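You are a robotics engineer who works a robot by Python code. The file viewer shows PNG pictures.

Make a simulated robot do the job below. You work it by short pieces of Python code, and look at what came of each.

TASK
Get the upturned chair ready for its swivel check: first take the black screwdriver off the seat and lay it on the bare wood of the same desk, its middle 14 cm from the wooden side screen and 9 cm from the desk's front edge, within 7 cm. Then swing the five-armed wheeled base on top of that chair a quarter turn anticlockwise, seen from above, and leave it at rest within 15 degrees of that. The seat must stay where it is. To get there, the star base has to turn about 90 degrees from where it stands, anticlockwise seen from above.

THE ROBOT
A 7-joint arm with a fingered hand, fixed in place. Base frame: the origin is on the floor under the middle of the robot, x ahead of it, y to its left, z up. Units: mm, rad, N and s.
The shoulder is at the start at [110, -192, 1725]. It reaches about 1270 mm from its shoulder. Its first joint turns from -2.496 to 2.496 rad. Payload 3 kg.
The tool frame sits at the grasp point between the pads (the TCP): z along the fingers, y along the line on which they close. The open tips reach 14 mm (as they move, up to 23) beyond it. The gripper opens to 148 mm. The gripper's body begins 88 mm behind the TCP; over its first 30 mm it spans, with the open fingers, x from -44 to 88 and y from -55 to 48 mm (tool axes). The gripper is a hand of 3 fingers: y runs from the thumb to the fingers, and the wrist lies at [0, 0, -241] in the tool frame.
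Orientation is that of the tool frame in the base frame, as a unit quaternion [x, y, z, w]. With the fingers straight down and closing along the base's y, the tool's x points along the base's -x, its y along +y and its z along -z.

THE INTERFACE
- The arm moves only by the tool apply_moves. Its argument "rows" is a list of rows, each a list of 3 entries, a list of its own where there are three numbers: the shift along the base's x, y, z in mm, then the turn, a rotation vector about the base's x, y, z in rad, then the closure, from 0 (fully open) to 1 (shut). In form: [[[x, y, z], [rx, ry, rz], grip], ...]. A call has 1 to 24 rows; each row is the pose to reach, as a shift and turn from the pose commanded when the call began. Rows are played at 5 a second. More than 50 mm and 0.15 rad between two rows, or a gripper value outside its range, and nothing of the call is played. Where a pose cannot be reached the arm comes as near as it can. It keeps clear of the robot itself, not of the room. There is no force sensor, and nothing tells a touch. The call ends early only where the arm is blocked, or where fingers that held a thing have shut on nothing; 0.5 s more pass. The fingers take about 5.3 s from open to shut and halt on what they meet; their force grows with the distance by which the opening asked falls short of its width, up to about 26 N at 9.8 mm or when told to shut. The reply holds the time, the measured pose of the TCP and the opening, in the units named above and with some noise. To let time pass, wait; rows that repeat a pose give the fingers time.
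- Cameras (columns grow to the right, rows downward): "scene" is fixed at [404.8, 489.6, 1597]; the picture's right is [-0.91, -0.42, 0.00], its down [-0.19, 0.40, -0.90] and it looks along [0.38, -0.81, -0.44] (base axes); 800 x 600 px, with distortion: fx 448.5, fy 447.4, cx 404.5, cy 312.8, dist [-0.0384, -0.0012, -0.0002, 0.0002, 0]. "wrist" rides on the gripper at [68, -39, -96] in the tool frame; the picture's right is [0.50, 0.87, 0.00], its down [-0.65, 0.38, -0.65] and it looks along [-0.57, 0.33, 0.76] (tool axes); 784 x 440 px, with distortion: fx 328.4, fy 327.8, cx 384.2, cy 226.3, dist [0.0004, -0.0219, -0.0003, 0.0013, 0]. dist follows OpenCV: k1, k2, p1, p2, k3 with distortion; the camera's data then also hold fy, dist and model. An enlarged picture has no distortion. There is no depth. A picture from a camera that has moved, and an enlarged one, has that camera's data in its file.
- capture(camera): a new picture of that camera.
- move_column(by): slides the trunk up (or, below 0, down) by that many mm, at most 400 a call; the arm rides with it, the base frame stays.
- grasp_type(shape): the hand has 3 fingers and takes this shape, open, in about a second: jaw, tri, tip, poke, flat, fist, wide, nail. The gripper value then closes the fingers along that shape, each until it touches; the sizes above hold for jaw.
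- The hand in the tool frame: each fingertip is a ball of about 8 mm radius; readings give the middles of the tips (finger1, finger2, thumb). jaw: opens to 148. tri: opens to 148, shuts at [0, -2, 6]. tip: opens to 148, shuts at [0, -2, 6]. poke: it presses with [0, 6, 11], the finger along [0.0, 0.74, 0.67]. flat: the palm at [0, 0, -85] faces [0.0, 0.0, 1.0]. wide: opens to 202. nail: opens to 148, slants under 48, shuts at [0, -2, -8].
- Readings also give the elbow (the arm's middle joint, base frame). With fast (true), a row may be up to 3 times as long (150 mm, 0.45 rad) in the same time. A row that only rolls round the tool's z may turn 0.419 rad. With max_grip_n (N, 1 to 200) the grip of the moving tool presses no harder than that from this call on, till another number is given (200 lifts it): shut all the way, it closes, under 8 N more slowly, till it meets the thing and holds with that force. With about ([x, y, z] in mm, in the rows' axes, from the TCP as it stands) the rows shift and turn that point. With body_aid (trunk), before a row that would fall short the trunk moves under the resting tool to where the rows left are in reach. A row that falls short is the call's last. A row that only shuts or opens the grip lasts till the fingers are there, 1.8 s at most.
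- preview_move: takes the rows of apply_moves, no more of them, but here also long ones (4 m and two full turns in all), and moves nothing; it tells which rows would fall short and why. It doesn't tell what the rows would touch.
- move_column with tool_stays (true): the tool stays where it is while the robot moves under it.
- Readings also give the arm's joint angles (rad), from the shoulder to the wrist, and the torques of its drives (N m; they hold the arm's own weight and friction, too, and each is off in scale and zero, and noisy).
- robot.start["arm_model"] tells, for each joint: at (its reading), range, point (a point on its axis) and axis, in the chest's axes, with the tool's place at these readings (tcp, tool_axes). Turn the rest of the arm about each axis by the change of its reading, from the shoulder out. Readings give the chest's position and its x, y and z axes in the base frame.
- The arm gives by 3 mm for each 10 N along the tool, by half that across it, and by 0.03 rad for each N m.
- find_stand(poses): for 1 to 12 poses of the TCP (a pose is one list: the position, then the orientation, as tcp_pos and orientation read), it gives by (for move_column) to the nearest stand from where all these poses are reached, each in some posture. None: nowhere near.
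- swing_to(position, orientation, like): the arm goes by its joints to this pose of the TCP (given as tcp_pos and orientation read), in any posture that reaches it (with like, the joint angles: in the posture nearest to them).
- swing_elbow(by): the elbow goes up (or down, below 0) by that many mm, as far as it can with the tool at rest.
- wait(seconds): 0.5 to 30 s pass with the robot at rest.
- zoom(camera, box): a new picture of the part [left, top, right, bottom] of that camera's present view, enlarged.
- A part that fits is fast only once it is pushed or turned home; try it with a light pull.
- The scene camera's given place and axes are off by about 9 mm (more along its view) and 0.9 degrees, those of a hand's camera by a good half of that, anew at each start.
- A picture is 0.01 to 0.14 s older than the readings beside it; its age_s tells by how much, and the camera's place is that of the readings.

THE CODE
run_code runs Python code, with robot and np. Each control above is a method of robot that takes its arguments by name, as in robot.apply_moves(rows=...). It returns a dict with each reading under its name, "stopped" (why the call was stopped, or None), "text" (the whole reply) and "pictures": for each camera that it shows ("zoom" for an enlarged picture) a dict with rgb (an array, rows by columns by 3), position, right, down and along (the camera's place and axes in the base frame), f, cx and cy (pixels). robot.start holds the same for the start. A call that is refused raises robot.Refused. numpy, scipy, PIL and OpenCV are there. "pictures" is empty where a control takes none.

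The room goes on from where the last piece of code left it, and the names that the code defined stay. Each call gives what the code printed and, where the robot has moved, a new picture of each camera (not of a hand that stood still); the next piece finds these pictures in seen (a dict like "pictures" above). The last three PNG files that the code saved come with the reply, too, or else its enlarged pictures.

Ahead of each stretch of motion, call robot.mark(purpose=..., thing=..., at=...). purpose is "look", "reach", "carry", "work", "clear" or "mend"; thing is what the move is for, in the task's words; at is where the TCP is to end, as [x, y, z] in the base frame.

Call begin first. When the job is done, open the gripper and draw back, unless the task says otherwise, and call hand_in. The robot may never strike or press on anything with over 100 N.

Request:
begin()

```text
The code runs in /workdir/runs/start0.
clock: 0.0
tcp_pos: [744.7, 126.1, 1445.9]
orientation: [0.0, 1.0, 0.0, -0.001]
finger_gap: 147.9
shape: jaw
fingertips: [[71.3, 41.3, 6.2], [-70.6, 40.8, 6.1], [0.4, -81.2, 5.8]]
joint angles: [0.529, 0.653, -0.611, 0.098, 0.415, -0.688, -0.696]
joint torques: [-0.35, 12.6, 4.91, 6.22, 0.17, 0.0, -0.09]
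elbow: [571.7, -70.4, 1695.0]
trunk travel left (down, up): [-843.0, 47.0]
chest position: [3.2, -2.5, 1640.0]
chest axes: [[1.0, 0.0, -0.0021], [0.0, 1.0, 0.0009], [0.0021, -0.0009, 1.0]]
at 0 s; pictures: scene, wrist
```

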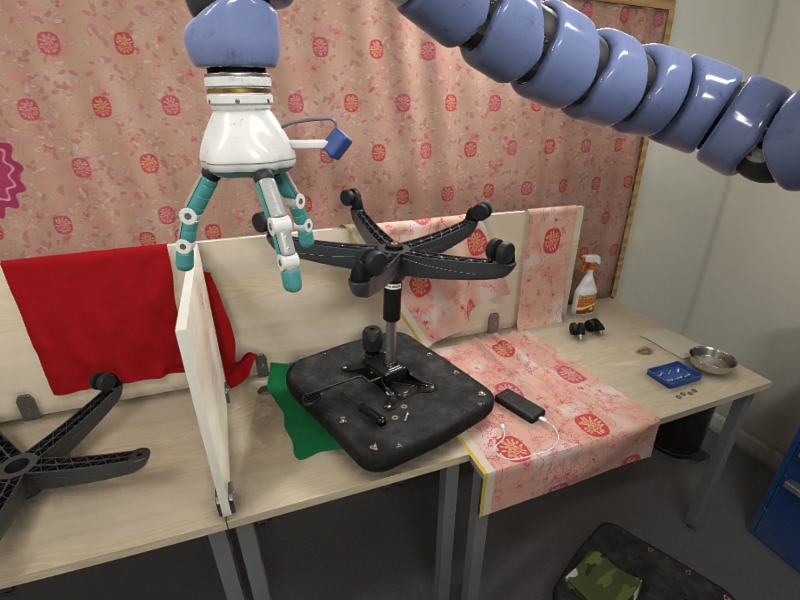

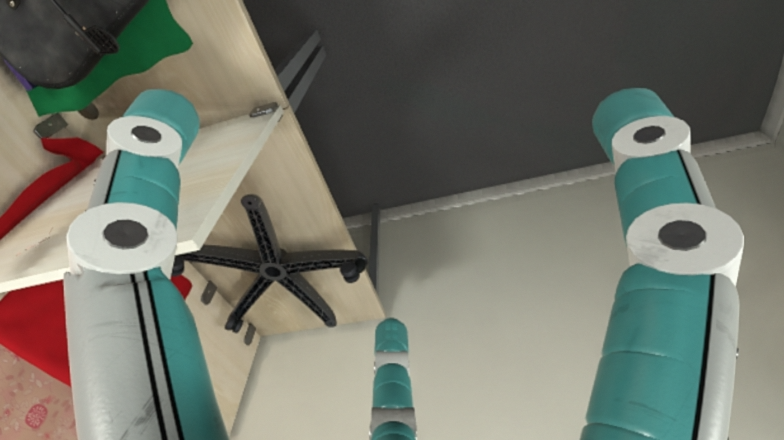

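```python
s=robot.start
print(s.keys())
print(s['arm_model'])
for k,v in s['pictures'].items():
    print(k,{a:b for a,b in v.items() if a!='rgb'})
z1=robot.zoom(camera='scene',box=[270,310,510,490])
z2=robot.zoom(camera='scene',box=[240,160,540,385])
z3=robot.zoom(camera='scene',box=[150,330,450,555])
print(z1['text'])
print({a:b for a,b in z1['pictures']['zoom'].items() if a!='rgb'})
```

```text
dict_keys(['stopped', 'text', 'clock', 'tcp_pos', 'orientation', 'finger_gap', 'shape', 'fingertips', 'joint angles', 'joint torques', 'elbow', 'trunk travel left (down, up)', 'chest position', 'chest axes', 'pictures', 'arm_model'])
{'at': [0.52936, 0.65293, -0.61139, 0.09826, 0.41521, -0.68801, -0.69691], 'range': [[-2.46091, 2.46091], [-0.41888, 0.64577], [-0.62832, 0.62832], [-0.29671, 0.64577], [-2.86234, 2.86234], [-0.68068, 0.68068], [-3.00197, 3.00197]], 'point': [[106.4, -190.5, 85.5], [214.8, -253.8, -83.3], [353.3, -282.0, -28.2], [571.7, -69.1, 55.5], [616.6, -15.3, 93.2], [737.5, 129.0, 48.7], [737.7, 128.9, -11.3]], 'axis': [[0.0021, -0.0009, -1.0], [-1.5148, -2.5895, -0.0009], [0.6573, -0.3839, -1.8495], [2.3124, -2.9336, 1.4307], [0.5639, 0.6759, 0.4745], [2.3006, -1.9254, 0.0087], [0.003, -0.0009, -1.0]], 'slides': [False, False, False, False, False, False, False], 'tcp': [738.2, 128.8, -192.0], 'tool_axes': [[-1.0, -0.0001, -0.003], [-0.0001, 1.0, -0.0009], [0.003, -0.0009, -1.0]]}
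scene {'position': array([ 404.8,  489.6, 1597. ]), 'right': array([-0.9064, -0.4225,  0.    ]), 'down': array([-0.187 ,  0.4013, -0.8967]), 'along': array([ 0.3788, -0.8127, -0.4427]), 'f': 448.5, 'cx': 404.5, 'cy': 312.8, 'fy': 447.4, 'dist': array([-0.0384, -0.0012, -0.0002,  0.0002,  0.    ]), 'model': 'radial', 'age_s': 0.043}
wrist {'position': array([ 677.3,   87.7, 1542.7]), 'right': array([-0.4989,  0.8667,  0.0014]), 'down': array([0.6571, 0.3771, 0.6526]), 'along': array([ 0.5652,  0.3265, -0.7576]), 'f': 328.4, 'cx': 384.2, 'cy': 226.3, 'fy': 327.8, 'dist': array([ 0.0004, -0.0219, -0.0003,  0.0013,  0.    ]), 'model': 'radial', 'age_s': 0.042}
3.30 times; it has an f, cx and cy of its own
{'position': array([ 404.8,  489.6, 1597. ]), 'right': array([-0.9064, -0.4225,  0.    ]), 'down': array([-0.187 ,  0.4013, -0.8967]), 'along': array([ 0.3788, -0.8127, -0.4427]), 'f': 1480.9, 'cx': 448.6, 'cy': 9.0, 'age_s': 0.043}
at 0 s; pictures: 002_zoom.png, 003_zoom.png, 004_zoom.png
```

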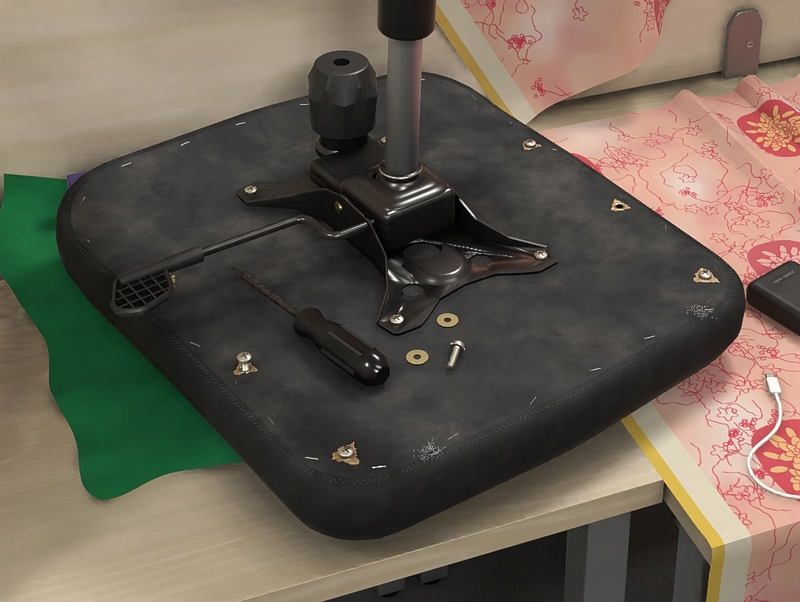

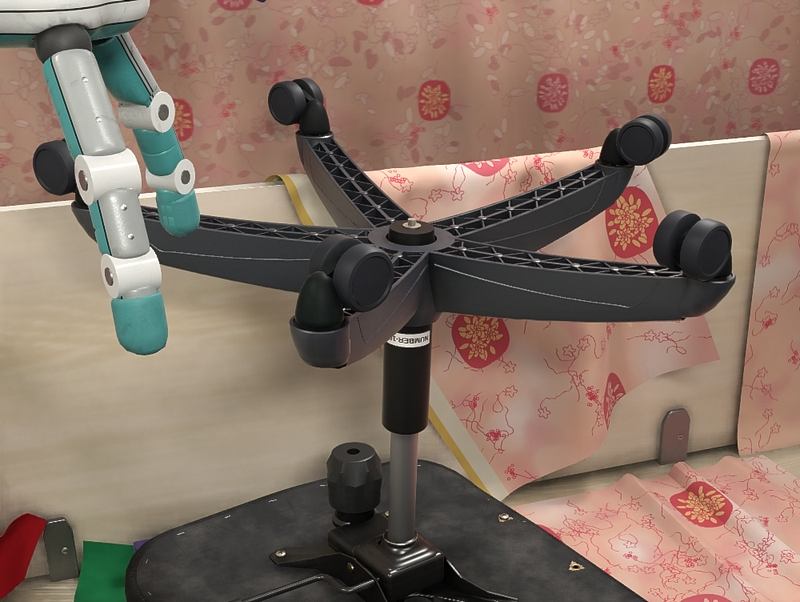

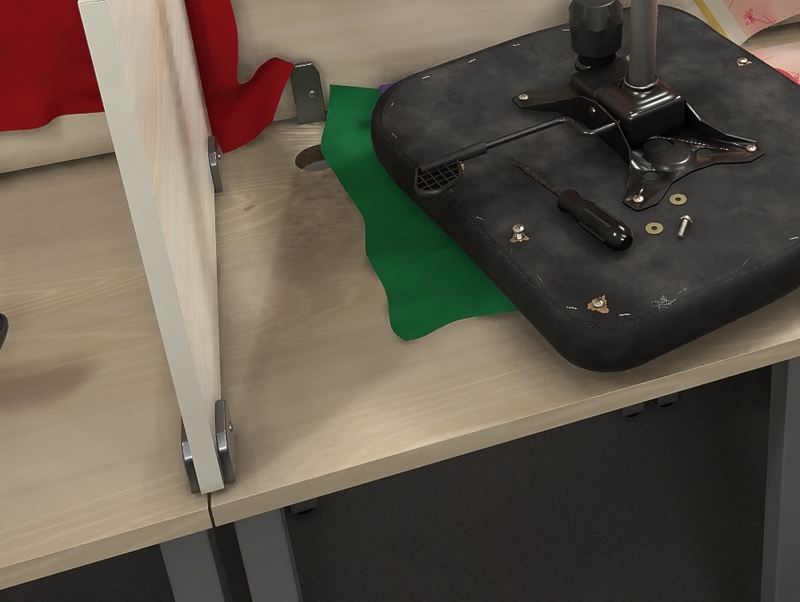

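```python
import cv2, PIL.Image as I
from scipy.spatial.transform import Rotation as R
def ray(p,u,v):
    if 'dist' in p and p['dist'] is not None:
        K=np.array([[p['f'],0,p['cx']],[0,p.get('fy',p['f']),p['cy']],[0,0,1.]])
        x,y=cv2.undistortPoints(np.array([[[u,v]]],float),K,np.array(p['dist'],float))[0,0]
    else:
        x=(u-p['cx'])/p['f'];y=(v-p['cy'])/p.get('fy',p['f'])
    d=x*np.array(p['right'])+y*np.array(p['down'])+np.array(p['along'])
    return np.array(p['position'],float),d/np.linalg.norm(d)
def onz(p,u,v,z):
    o,d=ray(p,u,v);return o+d*(z-o[2])/d[2]
def tri(*obs):
    A=np.zeros((3,3));b=np.zeros(3);rs=[]
    for p,u,v in obs:
        o,d=ray(p,u,v);M=np.eye(3)-np.outer(d,d);A+=M;b+=M@o;rs.append((o,M))
    X=np.linalg.solve(A,b)
    return X.round(1),[round(float(np.linalg.norm(M@(X-o))),1) for o,M in rs]
def proj(p,X):
    X=np.atleast_2d(np.array(X,float))-np.array(p['position'])
    c=np.stack([X@np.array(p['right']),X@np.array(p['down']),X@np.array(p['along'])],1)
    K=np.array([[p['f'],0,p['cx']],[0,p.get('fy',p['f']),p['cy']],[0,0,1.]])
    d=np.array(p['dist'],float) if 'dist' in p else np.zeros(5)
    return cv2.projectPoints(c,np.zeros(3),np.zeros(3),K,d)[0][:,0]
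S0=s['pictures']['scene'];W0=s['pictures']['wrist']
Z1,Z2,Z3=[z['pictures']['zoom'] for z in (z1,z2,z3)]
w1=robot.zoom(camera='wrist',box=[0,0,330,185])['pictures']['zoom']
w2=robot.zoom(camera='wrist',box=[130,170,430,360])['pictures']['zoom']
Z4=robot.zoom(camera='scene',box=[0,230,400,560])['pictures']['zoom']
```

```text
at 0 s; pictures: 005_zoom.png, 006_zoom.png, 007_zoom.png
```

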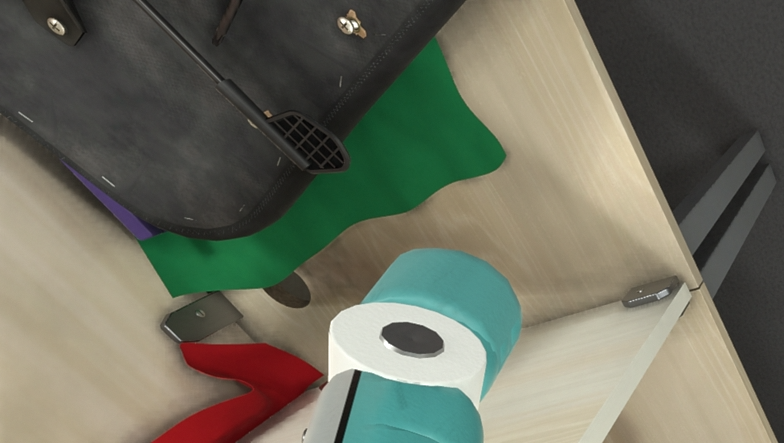

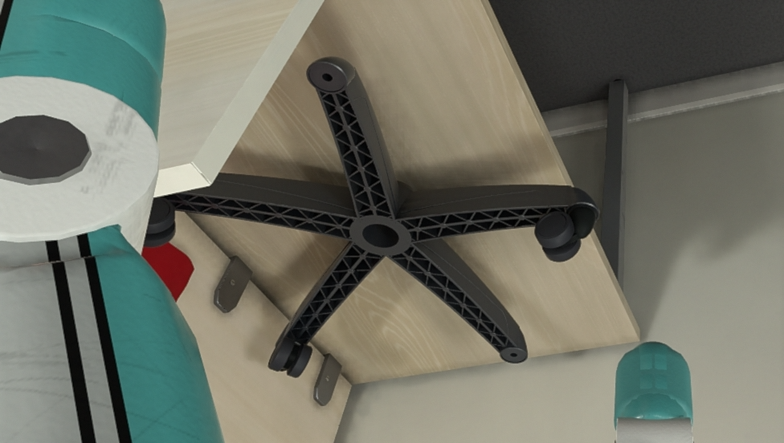

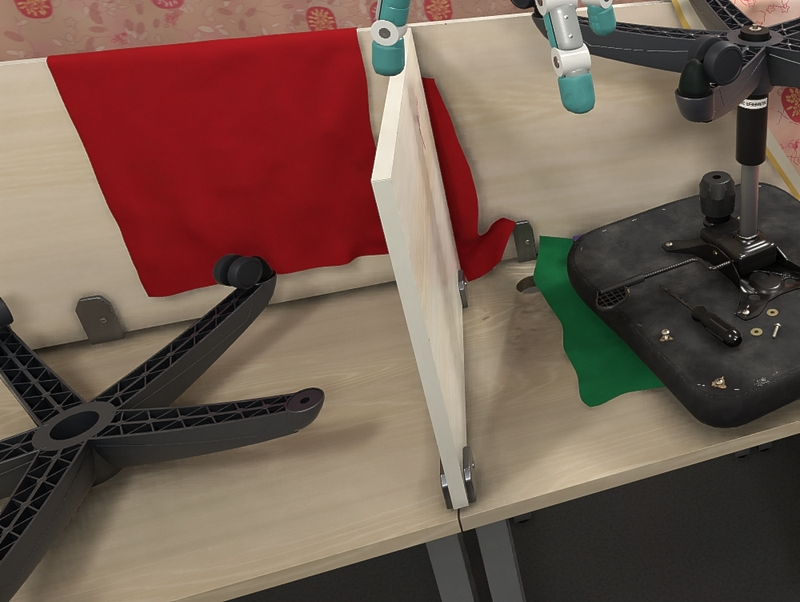

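```python
print('green corner',tri((Z3,405,340),(w1,505,158)))
print('desk joint',tri((Z3,211,511),(w1,696,287)))
print('bolt on seat',tri((Z1,244,357),(w1,346,25)))
print('plate screw',tri((Z1,250,189),(w1,56,26)))
print('driver tip',tri((Z1,234,268),(w1,216,43)))
print('hole',tri((Z3,313,158),(w1,288,288)))
print('bracket screw',tri((Z3,312,93),(w1,200,314)))
print('spare base centre',tri((Z4,74,425),(w2,380,236)))
print('spare base arm',tri((Z4,306,400),(w2,327,75)))
print('screen top front near',tri((Z4,391,179),(w2,192,163)))
print('screen top front far',tri((Z4,372,180),(w2,210,186)))
for z in (720,750,780):
  print(z)
  for n,u,v in [('edge0',0,572),('edge joint',211,511),('edge1',500,427),('edge2',790,340),('green',405,340)]:
    print(n,onz(Z3,u,v,z).round())
```

```text
green corner (array([1041.5, -206.5,  709.8]), [0.3, 0.3])
desk joint (array([1077. ,   27.9,  703.7]), [1.5, 1.5])
bolt on seat (array([ 961.1, -312.7,  804.1]), [2.4, 2.4])
plate screw (array([1102.1, -550.5,  787.7]), [4.3, 4.3])
driver tip (array([1036.8, -416.9,  800.6]), [2.7, 2.7])
hole (array([1353.5, -431.1,  693. ]), [3.7, 3.7])
bracket screw (array([1415.4, -506. ,  732.1]), [1.6, 1.6])
spare base centre (array([1604.7,  181.9,  790.6]), [3.1, 3.1])
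spare base arm (array([1318. ,   36.4,  824.1]), [1.7, 1.7])
screen top front near (array([1072.9,   10.8, 1211.5]), [4.5, 4.5])
screen top front far (array([1084. ,   24.2, 1214.5]), [4.5, 4.5])
720
edge0 [1177.  152.  720.]
edge joint [1063.   36.  720.]
edge1 [ 886. -146.  720.]
edge2 [ 678. -365.  720.]
green [1034. -199.  720.]
750
edge0 [1151.  164.  750.]
edge joint [1041.   51.  750.]
edge1 [ 869. -125.  750.]
edge2 [ 669. -335.  750.]
green [1012. -175.  750.]
780
edge0 [1124.  176.  780.]
edge joint [1018.   67.  780.]
edge1 [ 853. -103.  780.]
edge2 [ 659. -306.  780.]
green [ 991. -152.  780.]
at 0 s; pictures: none, as the robot has not moved
```

```python
Z5=robot.zoom(camera='scene',box=[120,0,520,300])['pictures']['zoom']
Z6=robot.zoom(camera='scene',box=[320,360,440,450])['pictures']['zoom']
Z7=robot.zoom(camera='scene',box=[400,300,800,600])['pictures']['zoom']
Rt=R.from_quat(s['orientation']).as_matrix();T=np.array(s['tcp_pos'])
for f in s['fingertips']:
    X=T+Rt@np.array(f);print(X,proj(Z5,X),proj(W0,X))
print(proj(Z5,T+Rt@np.array([0,0,-241])),proj(Z5,T+Rt@np.array([68,-39,-96])))
```

```text
[ 673.38774261  167.4        1439.84261226] [[357.11190578 549.37375757]] [[611.77453031  99.35441665]]
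[ 815.28765881  166.9        1439.65881234] [[153.76059595 510.92541029]] [[383.61643816 322.29425216]]
[ 744.28840081   44.9        1440.1008116 ] [[386.05497969 470.17878648]] [[158.41379779 101.44580256]]
[[223.34549065 -24.23295043]] [[425.46908066 316.80481172]]
at 0 s; pictures: 008_zoom.png, 009_zoom.png, 010_zoom.png
```

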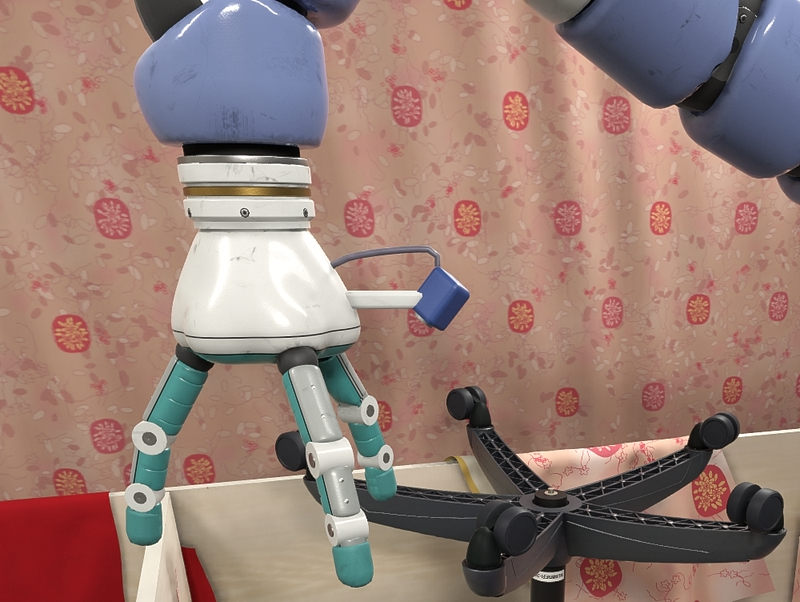

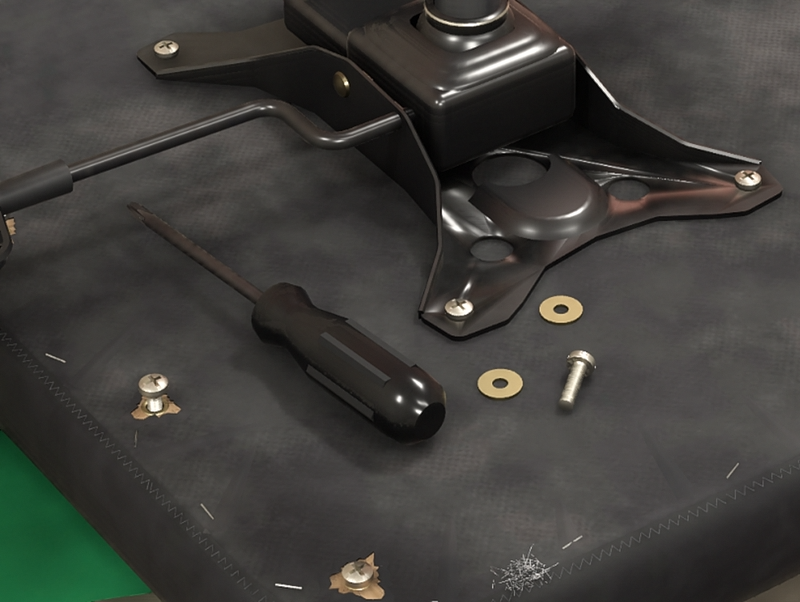

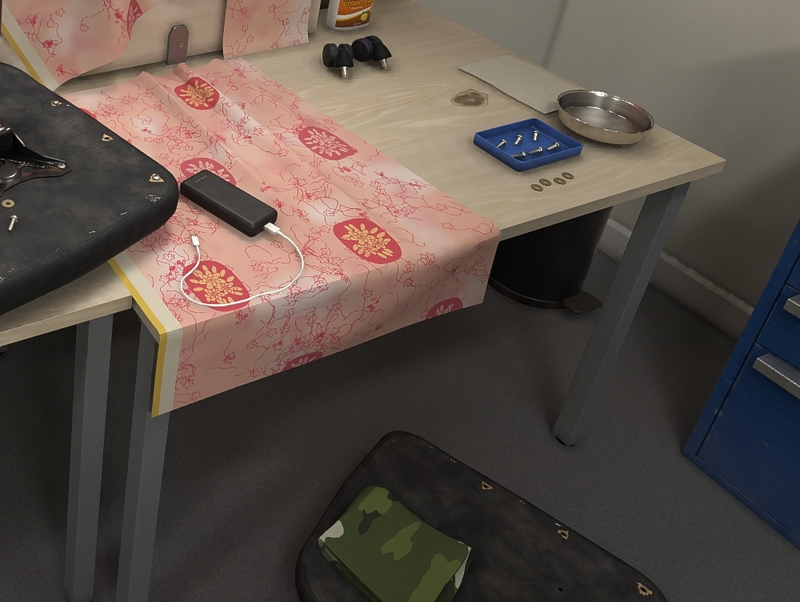

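```python
print('leg foot',onz(Z7,568,445,0).round())
for z in (700,720,740): print(z,'desk corner',onz(Z7,726,160,z).round(),'leg top',onz(Z7,676,189,z-25).round())
for z in (790,800,810):
    print(z,'tip',onz(Z6,131,207,z-10).round(),'neck',onz(Z6,268,304,z).round(),'end',onz(Z6,431,420,z+3).round())
for n,u,v in [('scr1',165,48),('scr2',458,307),('scr3',747,179),('wash1',500,383),('wash2',561,309),('bolt',575,380),('stud',155,407),('stud2',357,578)]:
    print(n,onz(Z6,u,v,790).round())
for z in (840,850,860,870): print(z,'column',onz(Z1,402,176,z).round())
for z in (1150,1180,1200,1220,1240): print(z,'hub',onz(Z2,411,236,z).round())
for n,u,v in [('c front',330,500),('c left',62,215),('c back',420,76),('c right',738,280)]:
    print(n,onz(Z1,u,v,785).round())
```

```text
leg foot [ -154. -1119.     0.]
700 desk corner [ -233. -1205.   700.] leg top [ -148. -1108.   675.]
720 desk corner [ -218. -1167.   720.] leg top [ -136. -1073.   695.]
740 desk corner [ -204. -1129.   740.] leg top [ -124. -1038.   715.]
790 tip [1056. -437.  780.] neck [ 956. -392.  790.] end [ 856. -351.  793.]
800 tip [1048. -426.  790.] neck [ 949. -381.  800.] end [ 850. -341.  803.]
810 tip [1040. -415.  800.] neck [ 942. -370.  810.] end [ 845. -330.  813.]
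scr1 [1103. -544.  790.]
scr2 [ 881. -424.  790.]
scr3 [ 803. -564.  790.]
wash1 [ 842. -387.  790.]
wash2 [ 840. -442.  790.]
bolt [ 815. -402.  790.]
stud [ 964. -313.  790.]
stud2 [ 842. -262.  790.]
840 column [ 942. -560.  840.]
850 column [ 935. -546.  850.]
860 column [ 928. -532.  860.]
870 column [ 921. -519.  870.]
1150 hub [1017. -745. 1150.]
1180 hub [ 976. -662. 1180.]
1200 hub [ 949. -606. 1200.]
1220 hub [ 921. -551. 1220.]
1240 hub [ 894. -496. 1240.]
c front [ 832. -219.  785.]
c left [1248. -436.  785.]
c back [1056. -832.  785.]
c right [ 629. -610.  785.]
at 0 s; pictures: none, as the robot has not moved
```

```python
Z8=robot.zoom(camera='scene',box=[325,175,465,305])['pictures']['zoom']
Z9=robot.zoom(camera='scene',box=[400,190,530,290])['pictures']['zoom']
Z10=robot.zoom(camera='scene',box=[240,190,370,290])['pictures']['zoom']
```

```text
at 0 s; pictures: 011_zoom.png, 012_zoom.png, 013_zoom.png
```

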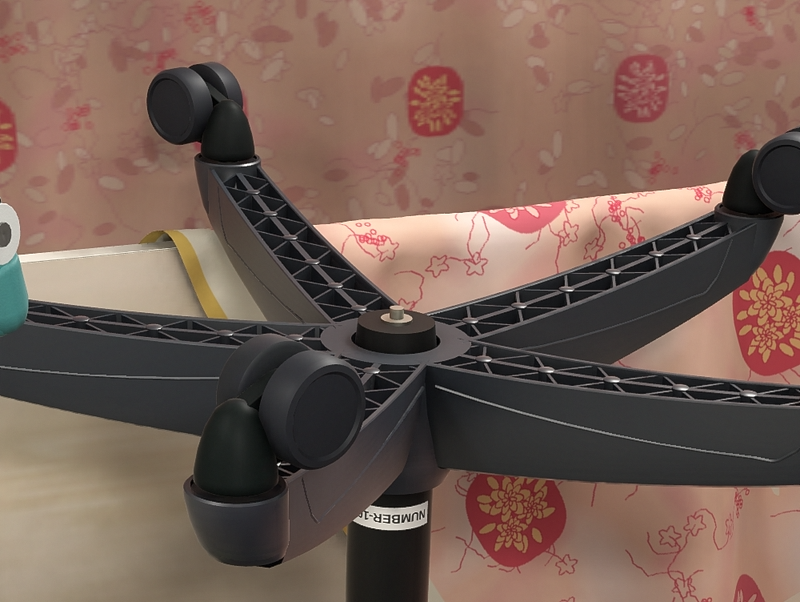

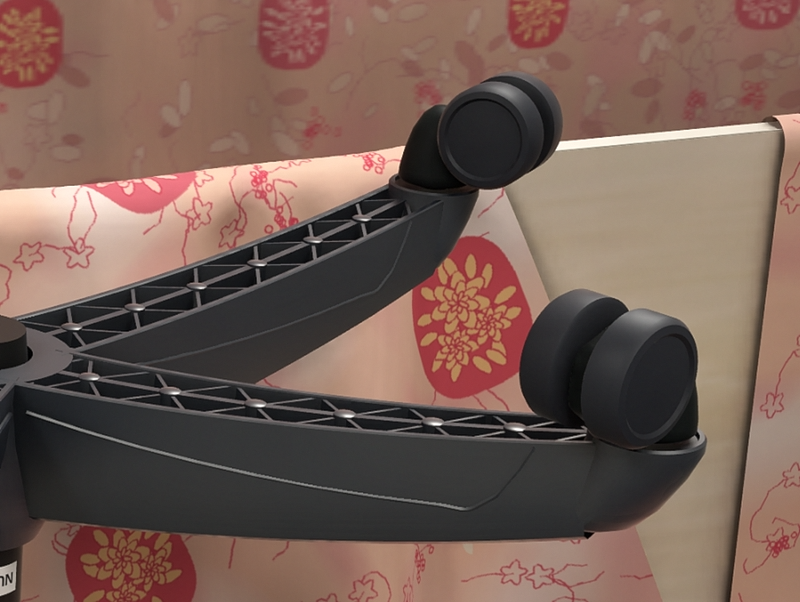

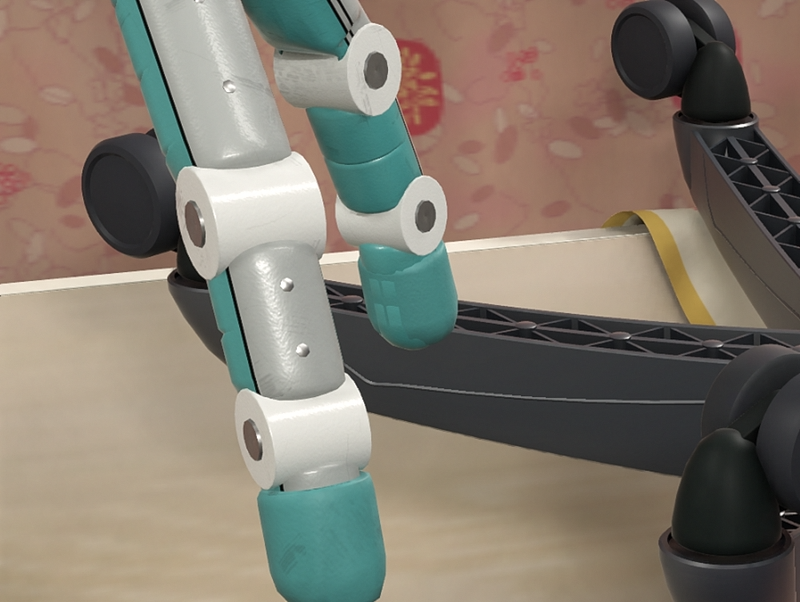

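```python
from scipy.optimize import least_squares
obsS=[(Z8,236,487,0),(Z9,662,438,1),(Z9,433,183,2),(Z8,228,159,3),(Z10,209,277,4)]
def fitstar(obs,Rr,x0):
    def f(x):
        r=[]
        for p,u,v,k in obs:
            a=np.radians(x[3]+72*k)
            r+=list(proj(p,[x[0]+Rr*np.cos(a),x[1]+Rr*np.sin(a),x[2]])[0]-[u,v])
        return r
    o=least_squares(f,x0);return o.x.round(1),np.round(o.fun,1)
for Rr in (280,290,300,310,320): print(Rr,*fitstar(obsS,Rr,[925,-545,1240,110]))
AM=s['arm_model']
def fk(q,chest=None,axes=None):
    chest=np.array(s['chest position'] if chest is None else chest);C=np.array(s['chest axes'] if axes is None else axes).T
    Rm=np.eye(3);t=np.zeros(3);pts=[]
    for i in range(7):
        p=np.array(AM['point'][i]);a=np.array(AM['axis'][i]);pts.append(Rm@p+t)
        Ri=R.from_rotvec(a*(q[i]-AM['at'][i])).as_matrix()
        t=t+Rm@(p-Ri@p);Rm=Rm@Ri
    pts.append(Rm@np.array(AM['tcp'])+t)
    return np.array([C@p+chest for p in pts]),C@Rm@np.array(AM['tool_axes']).T
print(fk(s['joint angles'])[0].round())
```

```text
280 [ 860.7 -430.4 1288.6  102.1] [-12.3   5.7  -2.9 -29.3  12.  -12.6   0.7  11.6   4.7  30.8]
290 [ 876.9 -463.2 1277.6  102.1] [-12.3   5.7  -2.9 -29.3  12.  -12.6   0.7  11.6   4.7  30.8]
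300 [ 893.2 -496.1 1266.6  102.1] [-12.3   5.7  -2.9 -29.3  12.  -12.6   0.7  11.6   4.7  30.8]
310 [ 909.5 -528.9 1255.5  102.1] [-12.3   5.7  -2.9 -29.3  12.  -12.6   0.7  11.6   4.7  30.8]
320 [ 925.8 -561.8 1244.5  102.1] [-12.3   5.7  -2.9 -29.3  12.  -12.6   0.7  11.6   4.7  30.8]
[[ 110. -193. 1725.]
 [ 218. -256. 1556.]
 [ 356. -284. 1611.]
 [ 575.  -72. 1694.]
 [ 620.  -18. 1732.]
 [ 741.  126. 1687.]
 [ 741.  126. 1627.]
 [ 741.  126. 1447.]]
at 0 s; pictures: none, as the robot has not moved
```

```python
def starpts(x,Rr,dz=0):
    Rm=R.from_rotvec([x[4],x[5],0]).as_matrix()
    return np.array([x[:3]+Rm@np.array([Rr*np.cos(np.radians(x[3]+72*k)),Rr*np.sin(np.radians(x[3]+72*k)),dz]) for k in range(5)])
def fitstar(obs,Rr,x0):
    def f(x):
        P=starpts(x,Rr);r=[]
        for p,u,v,k in obs: r+=list(proj(p,P[k])[0]-[u,v])
        return r
    o=least_squares(f,x0);return o.x,np.round(o.fun,1)
np.set_printoptions(suppress=True,precision=3,linewidth=160)
for Rr in (300,310,320):
    x,r=fitstar(obsS,Rr,[925,-545,1240,110,0,0]);print(Rr,x,r)
    print(starpts(x,Rr).round())
    for dz in (-30,-40,-50,-120,-250,-400,-420): print(dz,starpts(x,0,dz)[0].round(),proj(Z8,starpts(x,0,dz)[0]),proj(Z2,starpts(x,0,dz)[0]))
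```

```text
300 [ 892.992 -497.303 1267.291  103.042    0.014   -0.046] [ 0.3  1.8 -1.7 -2.1  4.2  2.1 -5.2 -0.5  1.3 -1. ]
[[ 825. -205. 1268.]
 [ 594. -471. 1254.]
 [ 776. -773. 1258.]
 [1119. -694. 1275.]
 [1150. -343. 1281.]]
-30 [ 894. -497. 1237.] [[395.397 341.064]] [[411.139 238.342]]
-40 [ 895. -497. 1227.] [[394.737 358.187]] [[410.759 248.199]]
-50 [ 895. -497. 1217.] [[394.082 375.177]] [[410.382 257.978]]
-120 [ 898. -496. 1147.] [[389.638 490.516]] [[407.824 324.368]]
-250 [ 904. -494. 1018.] [[381.977 689.296]] [[403.414 438.787]]
-400 [ 911. -492.  868.] [[373.984 896.728]] [[398.813 558.186]]
-420 [ 912. -491.  848.] [[372.979 922.791]] [[398.235 573.188]]
310 [ 909.265 -530.199 1256.301  103.042    0.014   -0.046] [ 0.3  1.8 -1.7 -2.1  4.2  2.1 -5.2 -0.5  1.3 -1. ]
[[ 839. -228. 1257.]
 [ 601. -503. 1243.]
 [ 789. -816. 1247.]
 [1143. -733. 1264.]
 [1175. -370. 1271.]]
-30 [ 911. -530. 1226.] [[395.461 339.4  ]] [[411.176 237.385]]
-40 [ 911. -530. 1216.] [[394.822 355.985]] [[410.808 246.931]]
-50 [ 912. -529. 1206.] [[394.187 372.446]] [[410.443 256.406]]
-120 [ 915. -529. 1136.] [[389.877 484.297]] [[407.962 320.788]]
-250 [ 921. -527. 1007.] [[382.432 677.508]] [[403.676 432.001]]
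-400 [ 928. -525.  857.] [[374.639 879.724]] [[399.191 548.398]]
-420 [ 928. -524.  837.] [[373.658 905.175]] [[398.626 563.048]]
320 [ 925.538 -563.096 1245.311  103.042    0.014   -0.046] [ 0.3  1.8 -1.7 -2.1  4.2  2.1 -5.2 -0.5  1.3 -1. ]
[[ 853. -251. 1246.]
 [ 607. -535. 1231.]
 [ 801. -858. 1235.]
 [1167. -773. 1253.]
 [1199. -398. 1260.]]
-30 [ 927. -563. 1215.] [[395.521 337.839]] [[411.21  236.486]]
-40 [ 927. -563. 1205.] [[394.901 353.919]] [[410.854 245.742]]
-50 [ 928. -562. 1195.] [[394.286 369.882]] [[410.5  254.93]]
-120 [ 931. -561. 1125.] [[390.102 478.45 ]] [[408.091 317.423]]
-250 [ 937. -560.  996.] [[382.86  666.394]] [[403.923 425.604]]
-400 [ 944. -557.  846.] [[375.259 863.645]] [[399.547 539.143]]
-420 [ 945. -557.  826.] [[374.3   888.511]] [[398.996 553.456]]
at 0 s; pictures: none, as the robot has not moved
```

```python
lo=np.array(AM['range'])[:,0];hi=np.array(AM['range'])[:,1]
def Rdown(yaw,tilt=0):
    # yaw: base direction of -tool x (deg); tilt>0: fingers lean forward along it
    return (R.from_euler('z',yaw,degrees=True)*R.from_euler('y',-tilt,degrees=True)*R.from_quat([0,1,0,0]))
def ik(P,Rr,dz,q0,w=1.0):
    ch=np.array(s['chest position'])+[0,0,dz]
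    q0=np.clip(q0,lo+1e-3,hi-1e-3)
    def f(q):
        pts,M=fk(q,ch)
        return np.r_[pts[-1]-P,300*(R.from_matrix(M)*Rr.inv()).as_rotvec(),w*(q-q0)*[1,3,2,4,1,3,1]]
    o=least_squares(f,q0,bounds=(lo,hi));return o.x,np.linalg.norm(o.fun[:6]),fk(o.x,ch)[0]
G=np.array([900,-357,805.]);PL=np.array([990,-165,725.])
for dz in (-400,-500,-600,-700):
    for nm,P,Rr in [('grasp',G,Rdown(-23)),('place',PL,Rdown(25)),('star0',[879,-380,1205],Rdown(103)),('star1',[751,-584,1205],Rdown(193))]:
        q,e,pts=ik(np.array(P),Rr,dz,np.array(s['joint angles']))
        print(dz,nm,q.round(2),round(e,1),pts[2].round(),pts[3].round(),pts[5].round())
print(robot.find_stand(poses=[list(G)+list(Rdown(-23).as_quat()),list(PL)+list(Rdown(25).as_quat())]))
print(robot.preview_move(rows=[[[0,-200,-550],[0,0,-0.4],0.4]]))
```

```text
-400 grasp [ 0.73  0.46 -0.35  0.08 -0.12 -0.59 -1.22] 0.0 [ 340. -336. 1129.] [ 656. -345. 1131.] [ 900. -357. 1046.]
-400 place [ 0.14  0.4  -0.09  0.15 -0.06 -0.58 -1.99] 45.4 [ 374. -183. 1105.] [ 683. -170. 1040.] [ 933. -167.  974.]
-400 star0 [ 1.11  0.65 -0.49  0.15  0.48 -0.68 -3.  ] 123.3 [ 266. -406. 1208.] [ 564. -420. 1313.] [ 811. -378. 1374.]
-400 star1 [ 0.12  0.65  0.28  0.08 -0.3  -0.68  0.51] 88.2 [ 374. -179. 1208.] [ 582. -373. 1346.] [ 756. -561. 1376.]
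-500 grasp [ 0.78  0.52 -0.39  0.08 -0.01 -0.63 -1.18] 0.0 [ 333. -351. 1053.] [ 647. -354. 1096.] [ 900. -357. 1046.]
-500 place [ 0.13  0.45 -0.09  0.16 -0.04 -0.64 -1.99] 30.5 [ 380. -184. 1024.] [ 695. -171. 1000.] [ 951. -166.  968.]
-500 star0 [ 1.1   0.65 -0.43  0.18  0.62 -0.68 -3.  ] 175.7 [ 268. -405. 1108.] [ 558. -453. 1224.] [ 791. -409. 1326.]
-500 star1 [ 1.4   0.65 -0.41  0.16  0.63 -0.68  1.19] 173.5 [ 199. -442. 1108.] [ 454. -584. 1228.] [ 693. -627. 1317.]
-600 grasp [ 0.75  0.57 -0.35  0.09  0.11 -0.68 -1.18] 0.0 [ 336. -344.  977.] [ 642. -354. 1058.] [ 900. -357. 1046.]
-600 place [ 0.14  0.49 -0.09  0.15 -0.02 -0.68 -1.98] 26.2 [ 383. -184.  944.] [ 698. -173.  964.] [ 957. -166.  965.]
-600 star0 [ 1.06  0.65 -0.35  0.21  0.78 -0.68 -3.  ] 229.2 [ 277. -398. 1008.] [ 553. -481. 1138.] [ 766. -435. 1277.]
-600 star1 [ 1.43  0.65 -0.36  0.21  0.84 -0.68  1.3 ] 231.3 [ 193. -444. 1008.] [ 426. -615. 1136.] [ 645. -636. 1272.]
-700 grasp [ 0.38  0.64 -0.08  0.03  0.06 -0.68 -1.37] 4.1 [ 369. -248.  905.] [ 642. -304. 1055.] [ 895. -356. 1045.]
-700 place [ 0.14  0.56 -0.08  0.11  0.02 -0.68 -1.97] 34.6 [ 382. -185.  872.] [ 688. -176.  952.] [ 946. -166.  960.]
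-700 star0 [ 0.98  0.65 -0.25  0.24  0.91 -0.68 -3.  ] 282.8 [ 293. -383.  908.] [ 551. -500. 1050.] [ 739. -453. 1221.]
-700 star1 [ 1.37  0.65 -0.27  0.24  1.01 -0.68  1.39] 285.2 [ 207. -439.  908.] [ 412. -635. 1048.] [ 604. -638. 1220.]
{'stopped': None, 'text': 'by: None', 'by': None, 'pictures': {}}
{'stopped': None, 'text': 'would fall short: row 1 (row 1: joint 2, 3, 6 at its end (1 is at the shoulder); short by 564.0 mm and 0.384 rad; another posture of the arm reaches the last pose; with body_aid the robot looks for a place from which the rows are in reach)\nfingertips at the last pose, as now bent (base frame): [[693.0, -7.0, 890.0], [824.0, -62.0, 890.0], [711.0, -148.0, 890.0]]', 'would fall short': 'row 1 (row 1: joint 2, 3, 6 at its end (1 is at the shoulder); short by 564.0 mm and 0.384 rad; another posture of the arm reaches the last pose; with body_aid the robot looks for a place from which the rows are in reach)', 'fingertips at the last pose, as now bent (base frame)': [[693.0, -7.0, 890.0], [824.0, -62.0, 890.0], [711.0, -148.0, 890.0]], 'pictures': {}}
at 0 s; pictures: scene, wrist
```

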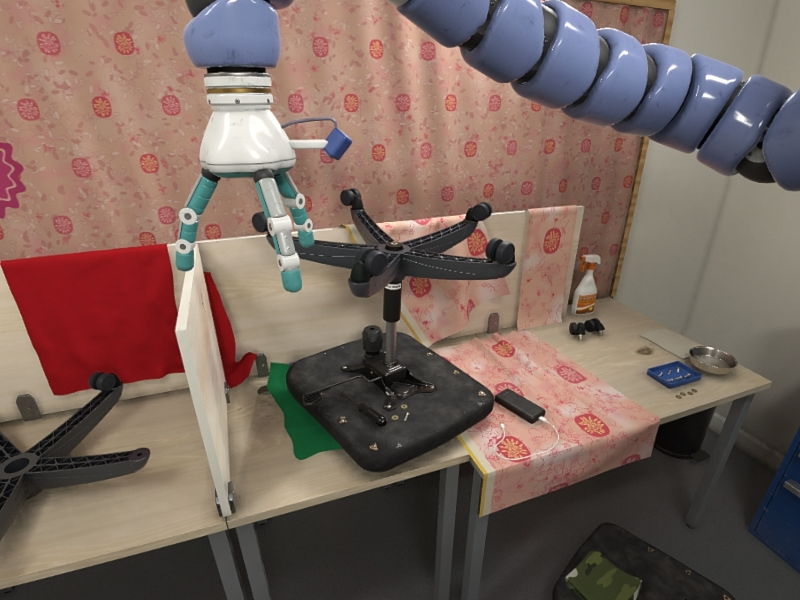

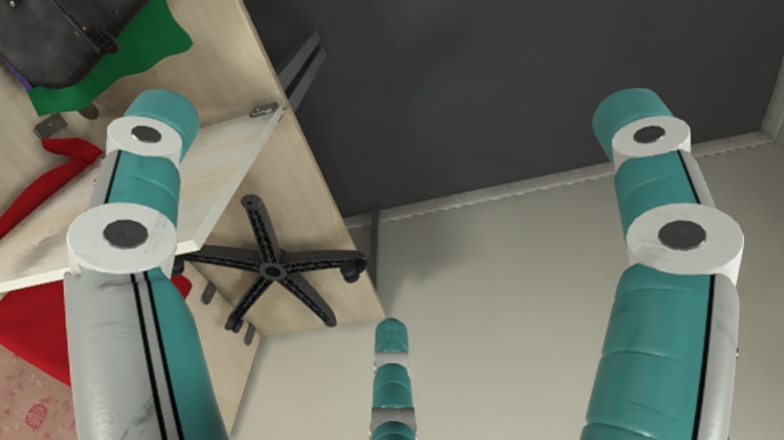

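```python
def fs(*ps):
    return robot.find_stand(poses=[[float(a) for a in list(P)+list(Rr.as_quat())] for P,Rr in ps])['by']
def lean(deg,az=0):
    # fingers lean outward toward azimuth az
    a=np.radians(az);return R.from_rotvec(np.radians(deg)*np.array([np.sin(a),-np.cos(a),0]))
print('grasp',fs((G,Rdown(-23))),fs((G,Rdown(-23,8))))
for t in (0,5,8,12,16):
    print(t,[ (x,fs(([x,-155,725],lean(t)*Rdown(20)))) for x in (940,960,980,1000)])
```

```text
grasp -500.0 -400.0
0 [(940, -700.0), (960, None), (980, None), (1000, None)]
5 [(940, -600.0), (960, -700.0), (980, -600.0), (1000, None)]
8 [(940, -600.0), (960, -700.0), (980, -700.0), (1000, -600.0)]
12 [(940, -500.0), (960, -600.0), (980, -700.0), (1000, -700.0)]
16 [(940, -500.0), (960, -600.0), (980, -600.0), (1000, -700.0)]
at 0 s; pictures: scene, wrist
```

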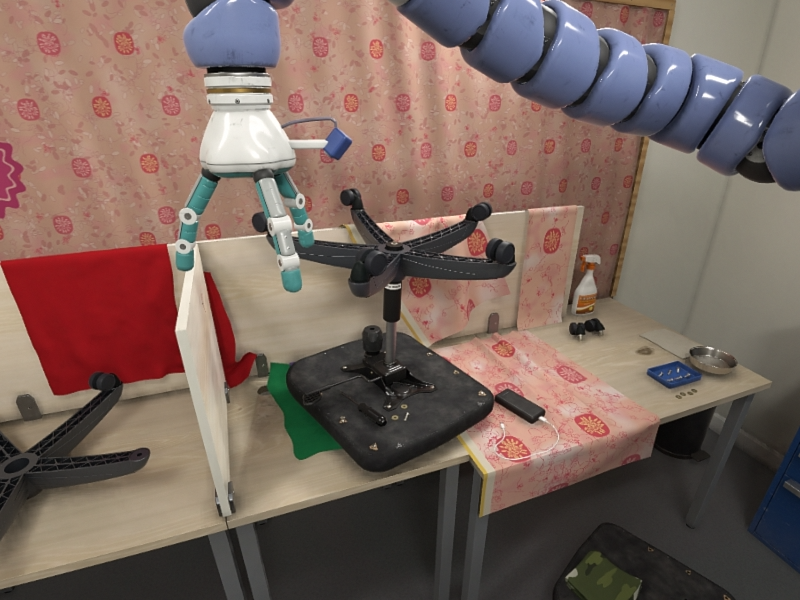

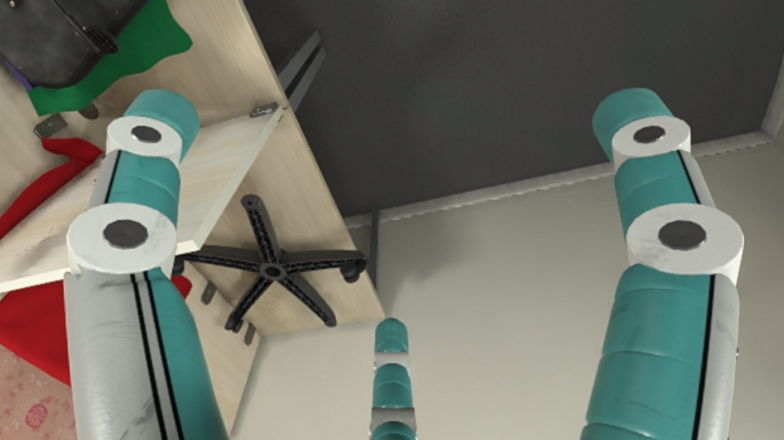

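```python
print('lever paddle',tri((Z1,142,291),(w1,308,142)),'sleeve',tri((Z1,203,254),(w1,224,86)))
for dz in (-520,-560,-600):
    q=np.array(s['joint angles'])
    for nm,P,Rr in [('mid',[790,-100,885],Rdown(-12,6)),('pre',[830,-320,885],Rdown(-23,10)),('above',G+[0,0,65],Rdown(-23,10)),('grasp',G,Rdown(-23,10)),('abplace',PL+[0,0,120],Rdown(15,10)),('place',PL,Rdown(15,10))]:
        q,e,pts=ik(np.array(P),Rr,dz,q)
        print(dz,nm,q.round(2),round(e,1),pts[2].round(),pts[3].round(),pts[5].round())
```

```text
lever paddle (array([1076.5, -334.6,  818.5]), [2.0, 2.0]) sleeve (array([1062.3, -403.7,  816.4]), [0.5, 0.5])
-520 mid [ 0.85  0.65 -0.63  0.07  0.34 -0.64 -0.85] 35.5 [ 316. -358. 1088.] [ 588. -216. 1166.] [ 811.  -92. 1126.]
-520 pre [ 1.14  0.65 -0.63  0.06  0.29 -0.6  -0.97] 15.8 [ 259. -411. 1088.] [ 560. -355. 1166.] [ 811. -308. 1123.]
-520 above [ 0.96  0.59 -0.5   0.07  0.09 -0.6  -1.08] 0.0 [ 301. -385. 1065.] [ 606. -358. 1143.] [ 862. -341. 1107.]
-520 grasp [ 0.96  0.55 -0.52  0.06 -0.01 -0.56 -1.08] 0.0 [ 303. -387. 1048.] [ 612. -356. 1107.] [ 862. -341. 1042.]
-520 abplace [ 0.3   0.52 -0.2   0.13  0.03 -0.64 -1.73] 0.0 [ 381. -231. 1035.] [ 693. -203. 1081.] [ 950. -176. 1082.]
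-520 place [ 0.27  0.46 -0.18  0.14 -0.03 -0.59 -1.77] 0.0 [ 380. -220. 1009.] [ 695. -194.  999.] [ 950. -176.  962.]
-560 mid [ 0.88  0.65 -0.63  0.11  0.37 -0.68 -0.81] 34.0 [ 311. -364. 1048.] [ 587. -230. 1126.] [ 808.  -95. 1122.]
-560 pre [ 1.17  0.65 -0.63  0.11  0.3  -0.66 -0.94] 13.7 [ 254. -415. 1048.] [ 556. -366. 1126.] [ 808. -308. 1125.]
-560 above [ 0.96  0.59 -0.5   0.1   0.11 -0.65 -1.08] 0.0 [ 299. -386. 1026.] [ 604. -363. 1107.] [ 862. -341. 1107.]
-560 grasp [ 0.98  0.56 -0.53  0.09  0.01 -0.61 -1.08] 0.0 [ 297. -392. 1011.] [ 606. -360. 1073.] [ 862. -341. 1042.]
-560 abplace [ 0.25  0.53 -0.15  0.15  0.05 -0.67 -1.75] 0.1 [ 383. -214. 1001.] [ 693. -197. 1057.] [ 950. -176. 1082.]
-560 place [ 0.32  0.48 -0.22  0.14 -0.03 -0.61 -1.74] 0.0 [ 379. -234.  976.] [ 693. -201.  982.] [ 950. -176.  962.]
-600 mid [ 0.91  0.65 -0.63  0.12  0.41 -0.68 -0.8 ] 48.8 [ 306. -370. 1008.] [ 586. -244. 1086.] [ 805. -107. 1098.]
-600 pre [ 1.19  0.65 -0.63  0.14  0.33 -0.68 -0.92] 16.7 [ 249. -418. 1008.] [ 552. -376. 1086.] [ 801. -311. 1112.]
-600 above [ 0.94  0.61 -0.48  0.12  0.15 -0.68 -1.08] 0.0 [ 303. -381.  991.] [ 606. -364. 1080.] [ 862. -341. 1107.]
-600 grasp [ 0.98  0.57 -0.52  0.11  0.05 -0.64 -1.08] 0.0 [ 297. -391.  977.] [ 604. -363. 1046.] [ 862. -341. 1042.]
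-600 abplace [ 0.15  0.56 -0.08  0.14  0.07 -0.68 -1.79] 3.4 [ 383. -189.  971.] [ 689. -186. 1048.] [ 945. -176. 1081.]
-600 place [ 0.16  0.53 -0.09  0.08  0.04 -0.58 -1.8 ] 0.0 [ 383. -192.  958.] [ 696. -186. 1008.] [ 950. -176.  962.]
at 0 s; pictures: none, as the robot has not moved
```

```python
robot.mark(purpose='reach',thing='black screwdriver',at=[900,-357,805])
r=robot.move_column(by=-400);print(r['text'])
st1=r
```

```text
clock: 5.4
tcp_pos: [743.4, 126.0, 1045.9]
orientation: [0.0, 1.0, 0.0, -0.002]
finger_gap: 147.9
shape: jaw
fingertips: [[71.3, 41.3, 6.2], [-70.6, 40.8, 6.1], [0.4, -81.2, 5.8]]
joint angles: [0.529, 0.651, -0.613, 0.098, 0.41, -0.688, -0.698]
joint torques: [0.07, 11.92, 4.84, 5.82, 0.1, -0.26, -0.09]
elbow: [573.4, -69.7, 1294.9]
trunk travel left (down, up): [-443.0, 447.0]
chest position: [2.9, -1.0, 1243.1]
chest axes: [[1.0, 0.0, -0.002], [0.0, 1.0, 0.0008], [0.002, -0.0008, 1.0]]
at 5 s; pictures: scene, wrist
```

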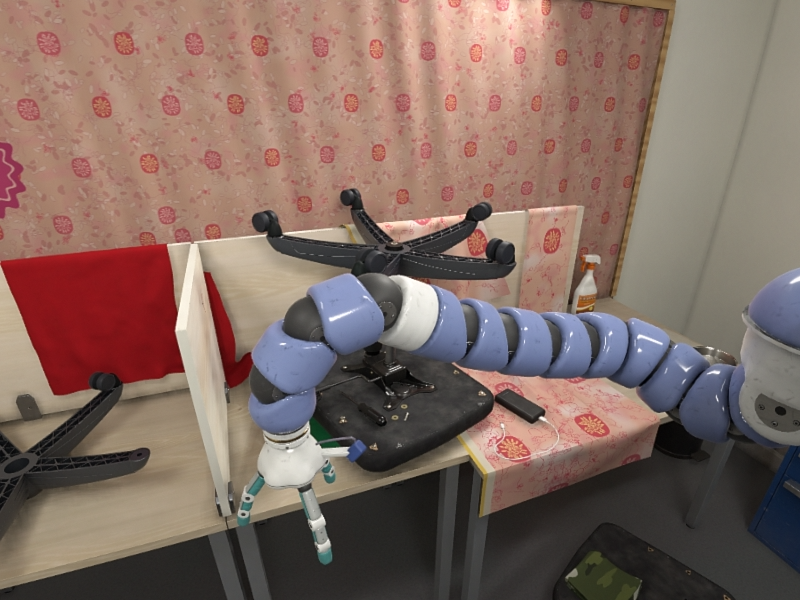

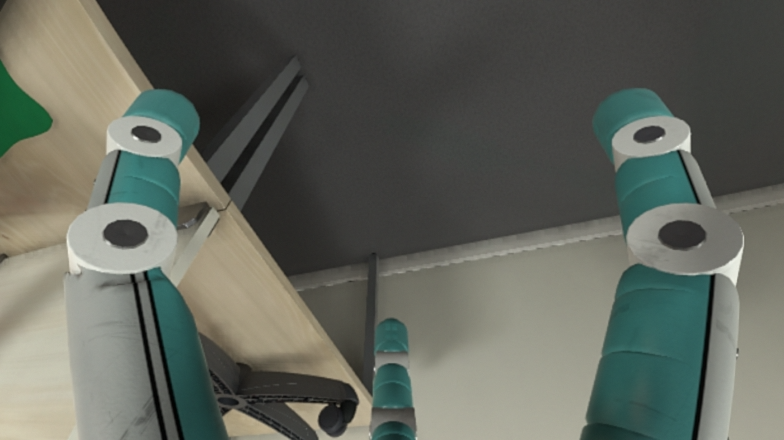

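```python
def chain(q,prm,chest,C=np.eye(3)):
    a,L,b,L6=prm[:4]
    M=C@R.from_rotvec(prm[4:7]).as_matrix()@np.array([[1,0,0],[0,-1,0],[0,0,-1.]]) # local z along the arm
    p=np.array(chest)+C@np.array(AM['point'][0]);pts=[p];ax=[M[:,2].copy()]
    rot=lambda v:R.from_rotvec(v).as_matrix()
    M=M@rot([0,0,q[0]])
    def step(l):
        nonlocal p
        p=p+M[:,2]*l;pts.append(p)
    for i in range(3):
        step(a if i==0 else L);M=M@rot([0,q[1],0])
    ax.append(M[:,1].copy())
    for i in range(2):
        step(L);M=M@rot([-q[2],0,0])
    ax.append(-M[:,0])
    for i in range(4):
        step(L);M=M@rot([0,q[3],0])
    ax.append(M[:,1].copy())
    step(L);M=M@rot([0,0,q[4]]);ax.append(M[:,2].copy())
    for i in range(3):
        step(b if i==0 else L6);M=M@rot([0,q[5],0])
    ax.append(M[:,1].copy())
    step(60);M=M@rot([0,0,q[6]+prm[7]]);ax.append(M[:,2].copy());step(180.7)
    return np.array(pts),M,np.array(ax)
idx=[0,3,5,9,10,13,14,15]
def f(prm):
    pts,M,ax=chain(AM['at'],prm,[0,0,0])
    return np.r_[(pts[idx]-np.array(AM['point']+[AM['tcp']])).ravel(),200*(M-np.array(AM['tool_axes']).T).ravel()]
o=least_squares(f,[84,79.6,68,79.5,0,0,0,3.1]);PRM=o.x;print(PRM,np.abs(o.fun).max())
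print(chain(AM['at'],PRM,[0,0,0])[2])
def cur(r): return chain(r['joint angles'],PRM,r['chest position'],np.array(r['chest axes']).T)
pts,M,_=cur(st1);print(pts.round(),M.round(3))
S1=seen['scene'];W1=seen['wrist']
im=S1['rgb'].copy()
for P in pts[:-1]:
    u,v=proj(S1,P)[0];d=(P-S1['position'])@S1['along']
    cv2.circle(im,(int(u),int(v)),int(46*448/d),(0,255,0),1);cv2.circle(im,(int(u),int(v)),2,(255,0,0),-1)
I.fromarray(im).resize((1200,900)).save('ov.png')
Z11=robot.zoom(camera='scene',box=[190,430,390,580])['pictures']['zoom']
w3=robot.zoom(camera='wrist',box=[0,40,350,240])['pictures']['zoom']
I.fromarray(Z11['rgb']).save('a.png');I.fromarray(w3['rgb']).save('b.png')
```

```text
[85.1   79.55  67.764 79.537 -0.001 -0.002  0.     4.712] 0.03435920400798409
[[ 0.002 -0.001 -1.   ]
 [-0.505 -0.863 -0.   ]
 [ 0.329 -0.192 -0.925]
 [ 0.578 -0.733  0.358]
 [ 0.564  0.676  0.474]
 [ 0.767 -0.642  0.003]
 [ 0.003 -0.001 -1.   ]]
[[ 109. -192. 1328.]
 [ 110. -192. 1243.]
 [ 151. -216. 1180.]
 [ 217. -255. 1159.]
 [ 281. -292. 1188.]
 [ 356. -283. 1213.]
 [ 416. -231. 1223.]
 [ 472. -178. 1240.]
 [ 525. -124. 1264.]
 [ 575.  -69. 1295.]
 [ 620.  -16. 1333.]
 [ 658.   30. 1365.]
 [ 708.   90. 1349.]
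 [ 740.  129. 1287.]
 [ 740.  129. 1227.]
 [ 740.  128. 1047.]] [[-1.    -0.002 -0.002]
 [-0.002  1.    -0.002]
 [ 0.002 -0.002 -1.   ]]
at 5 s; pictures: ov.png, a.png, b.png
```

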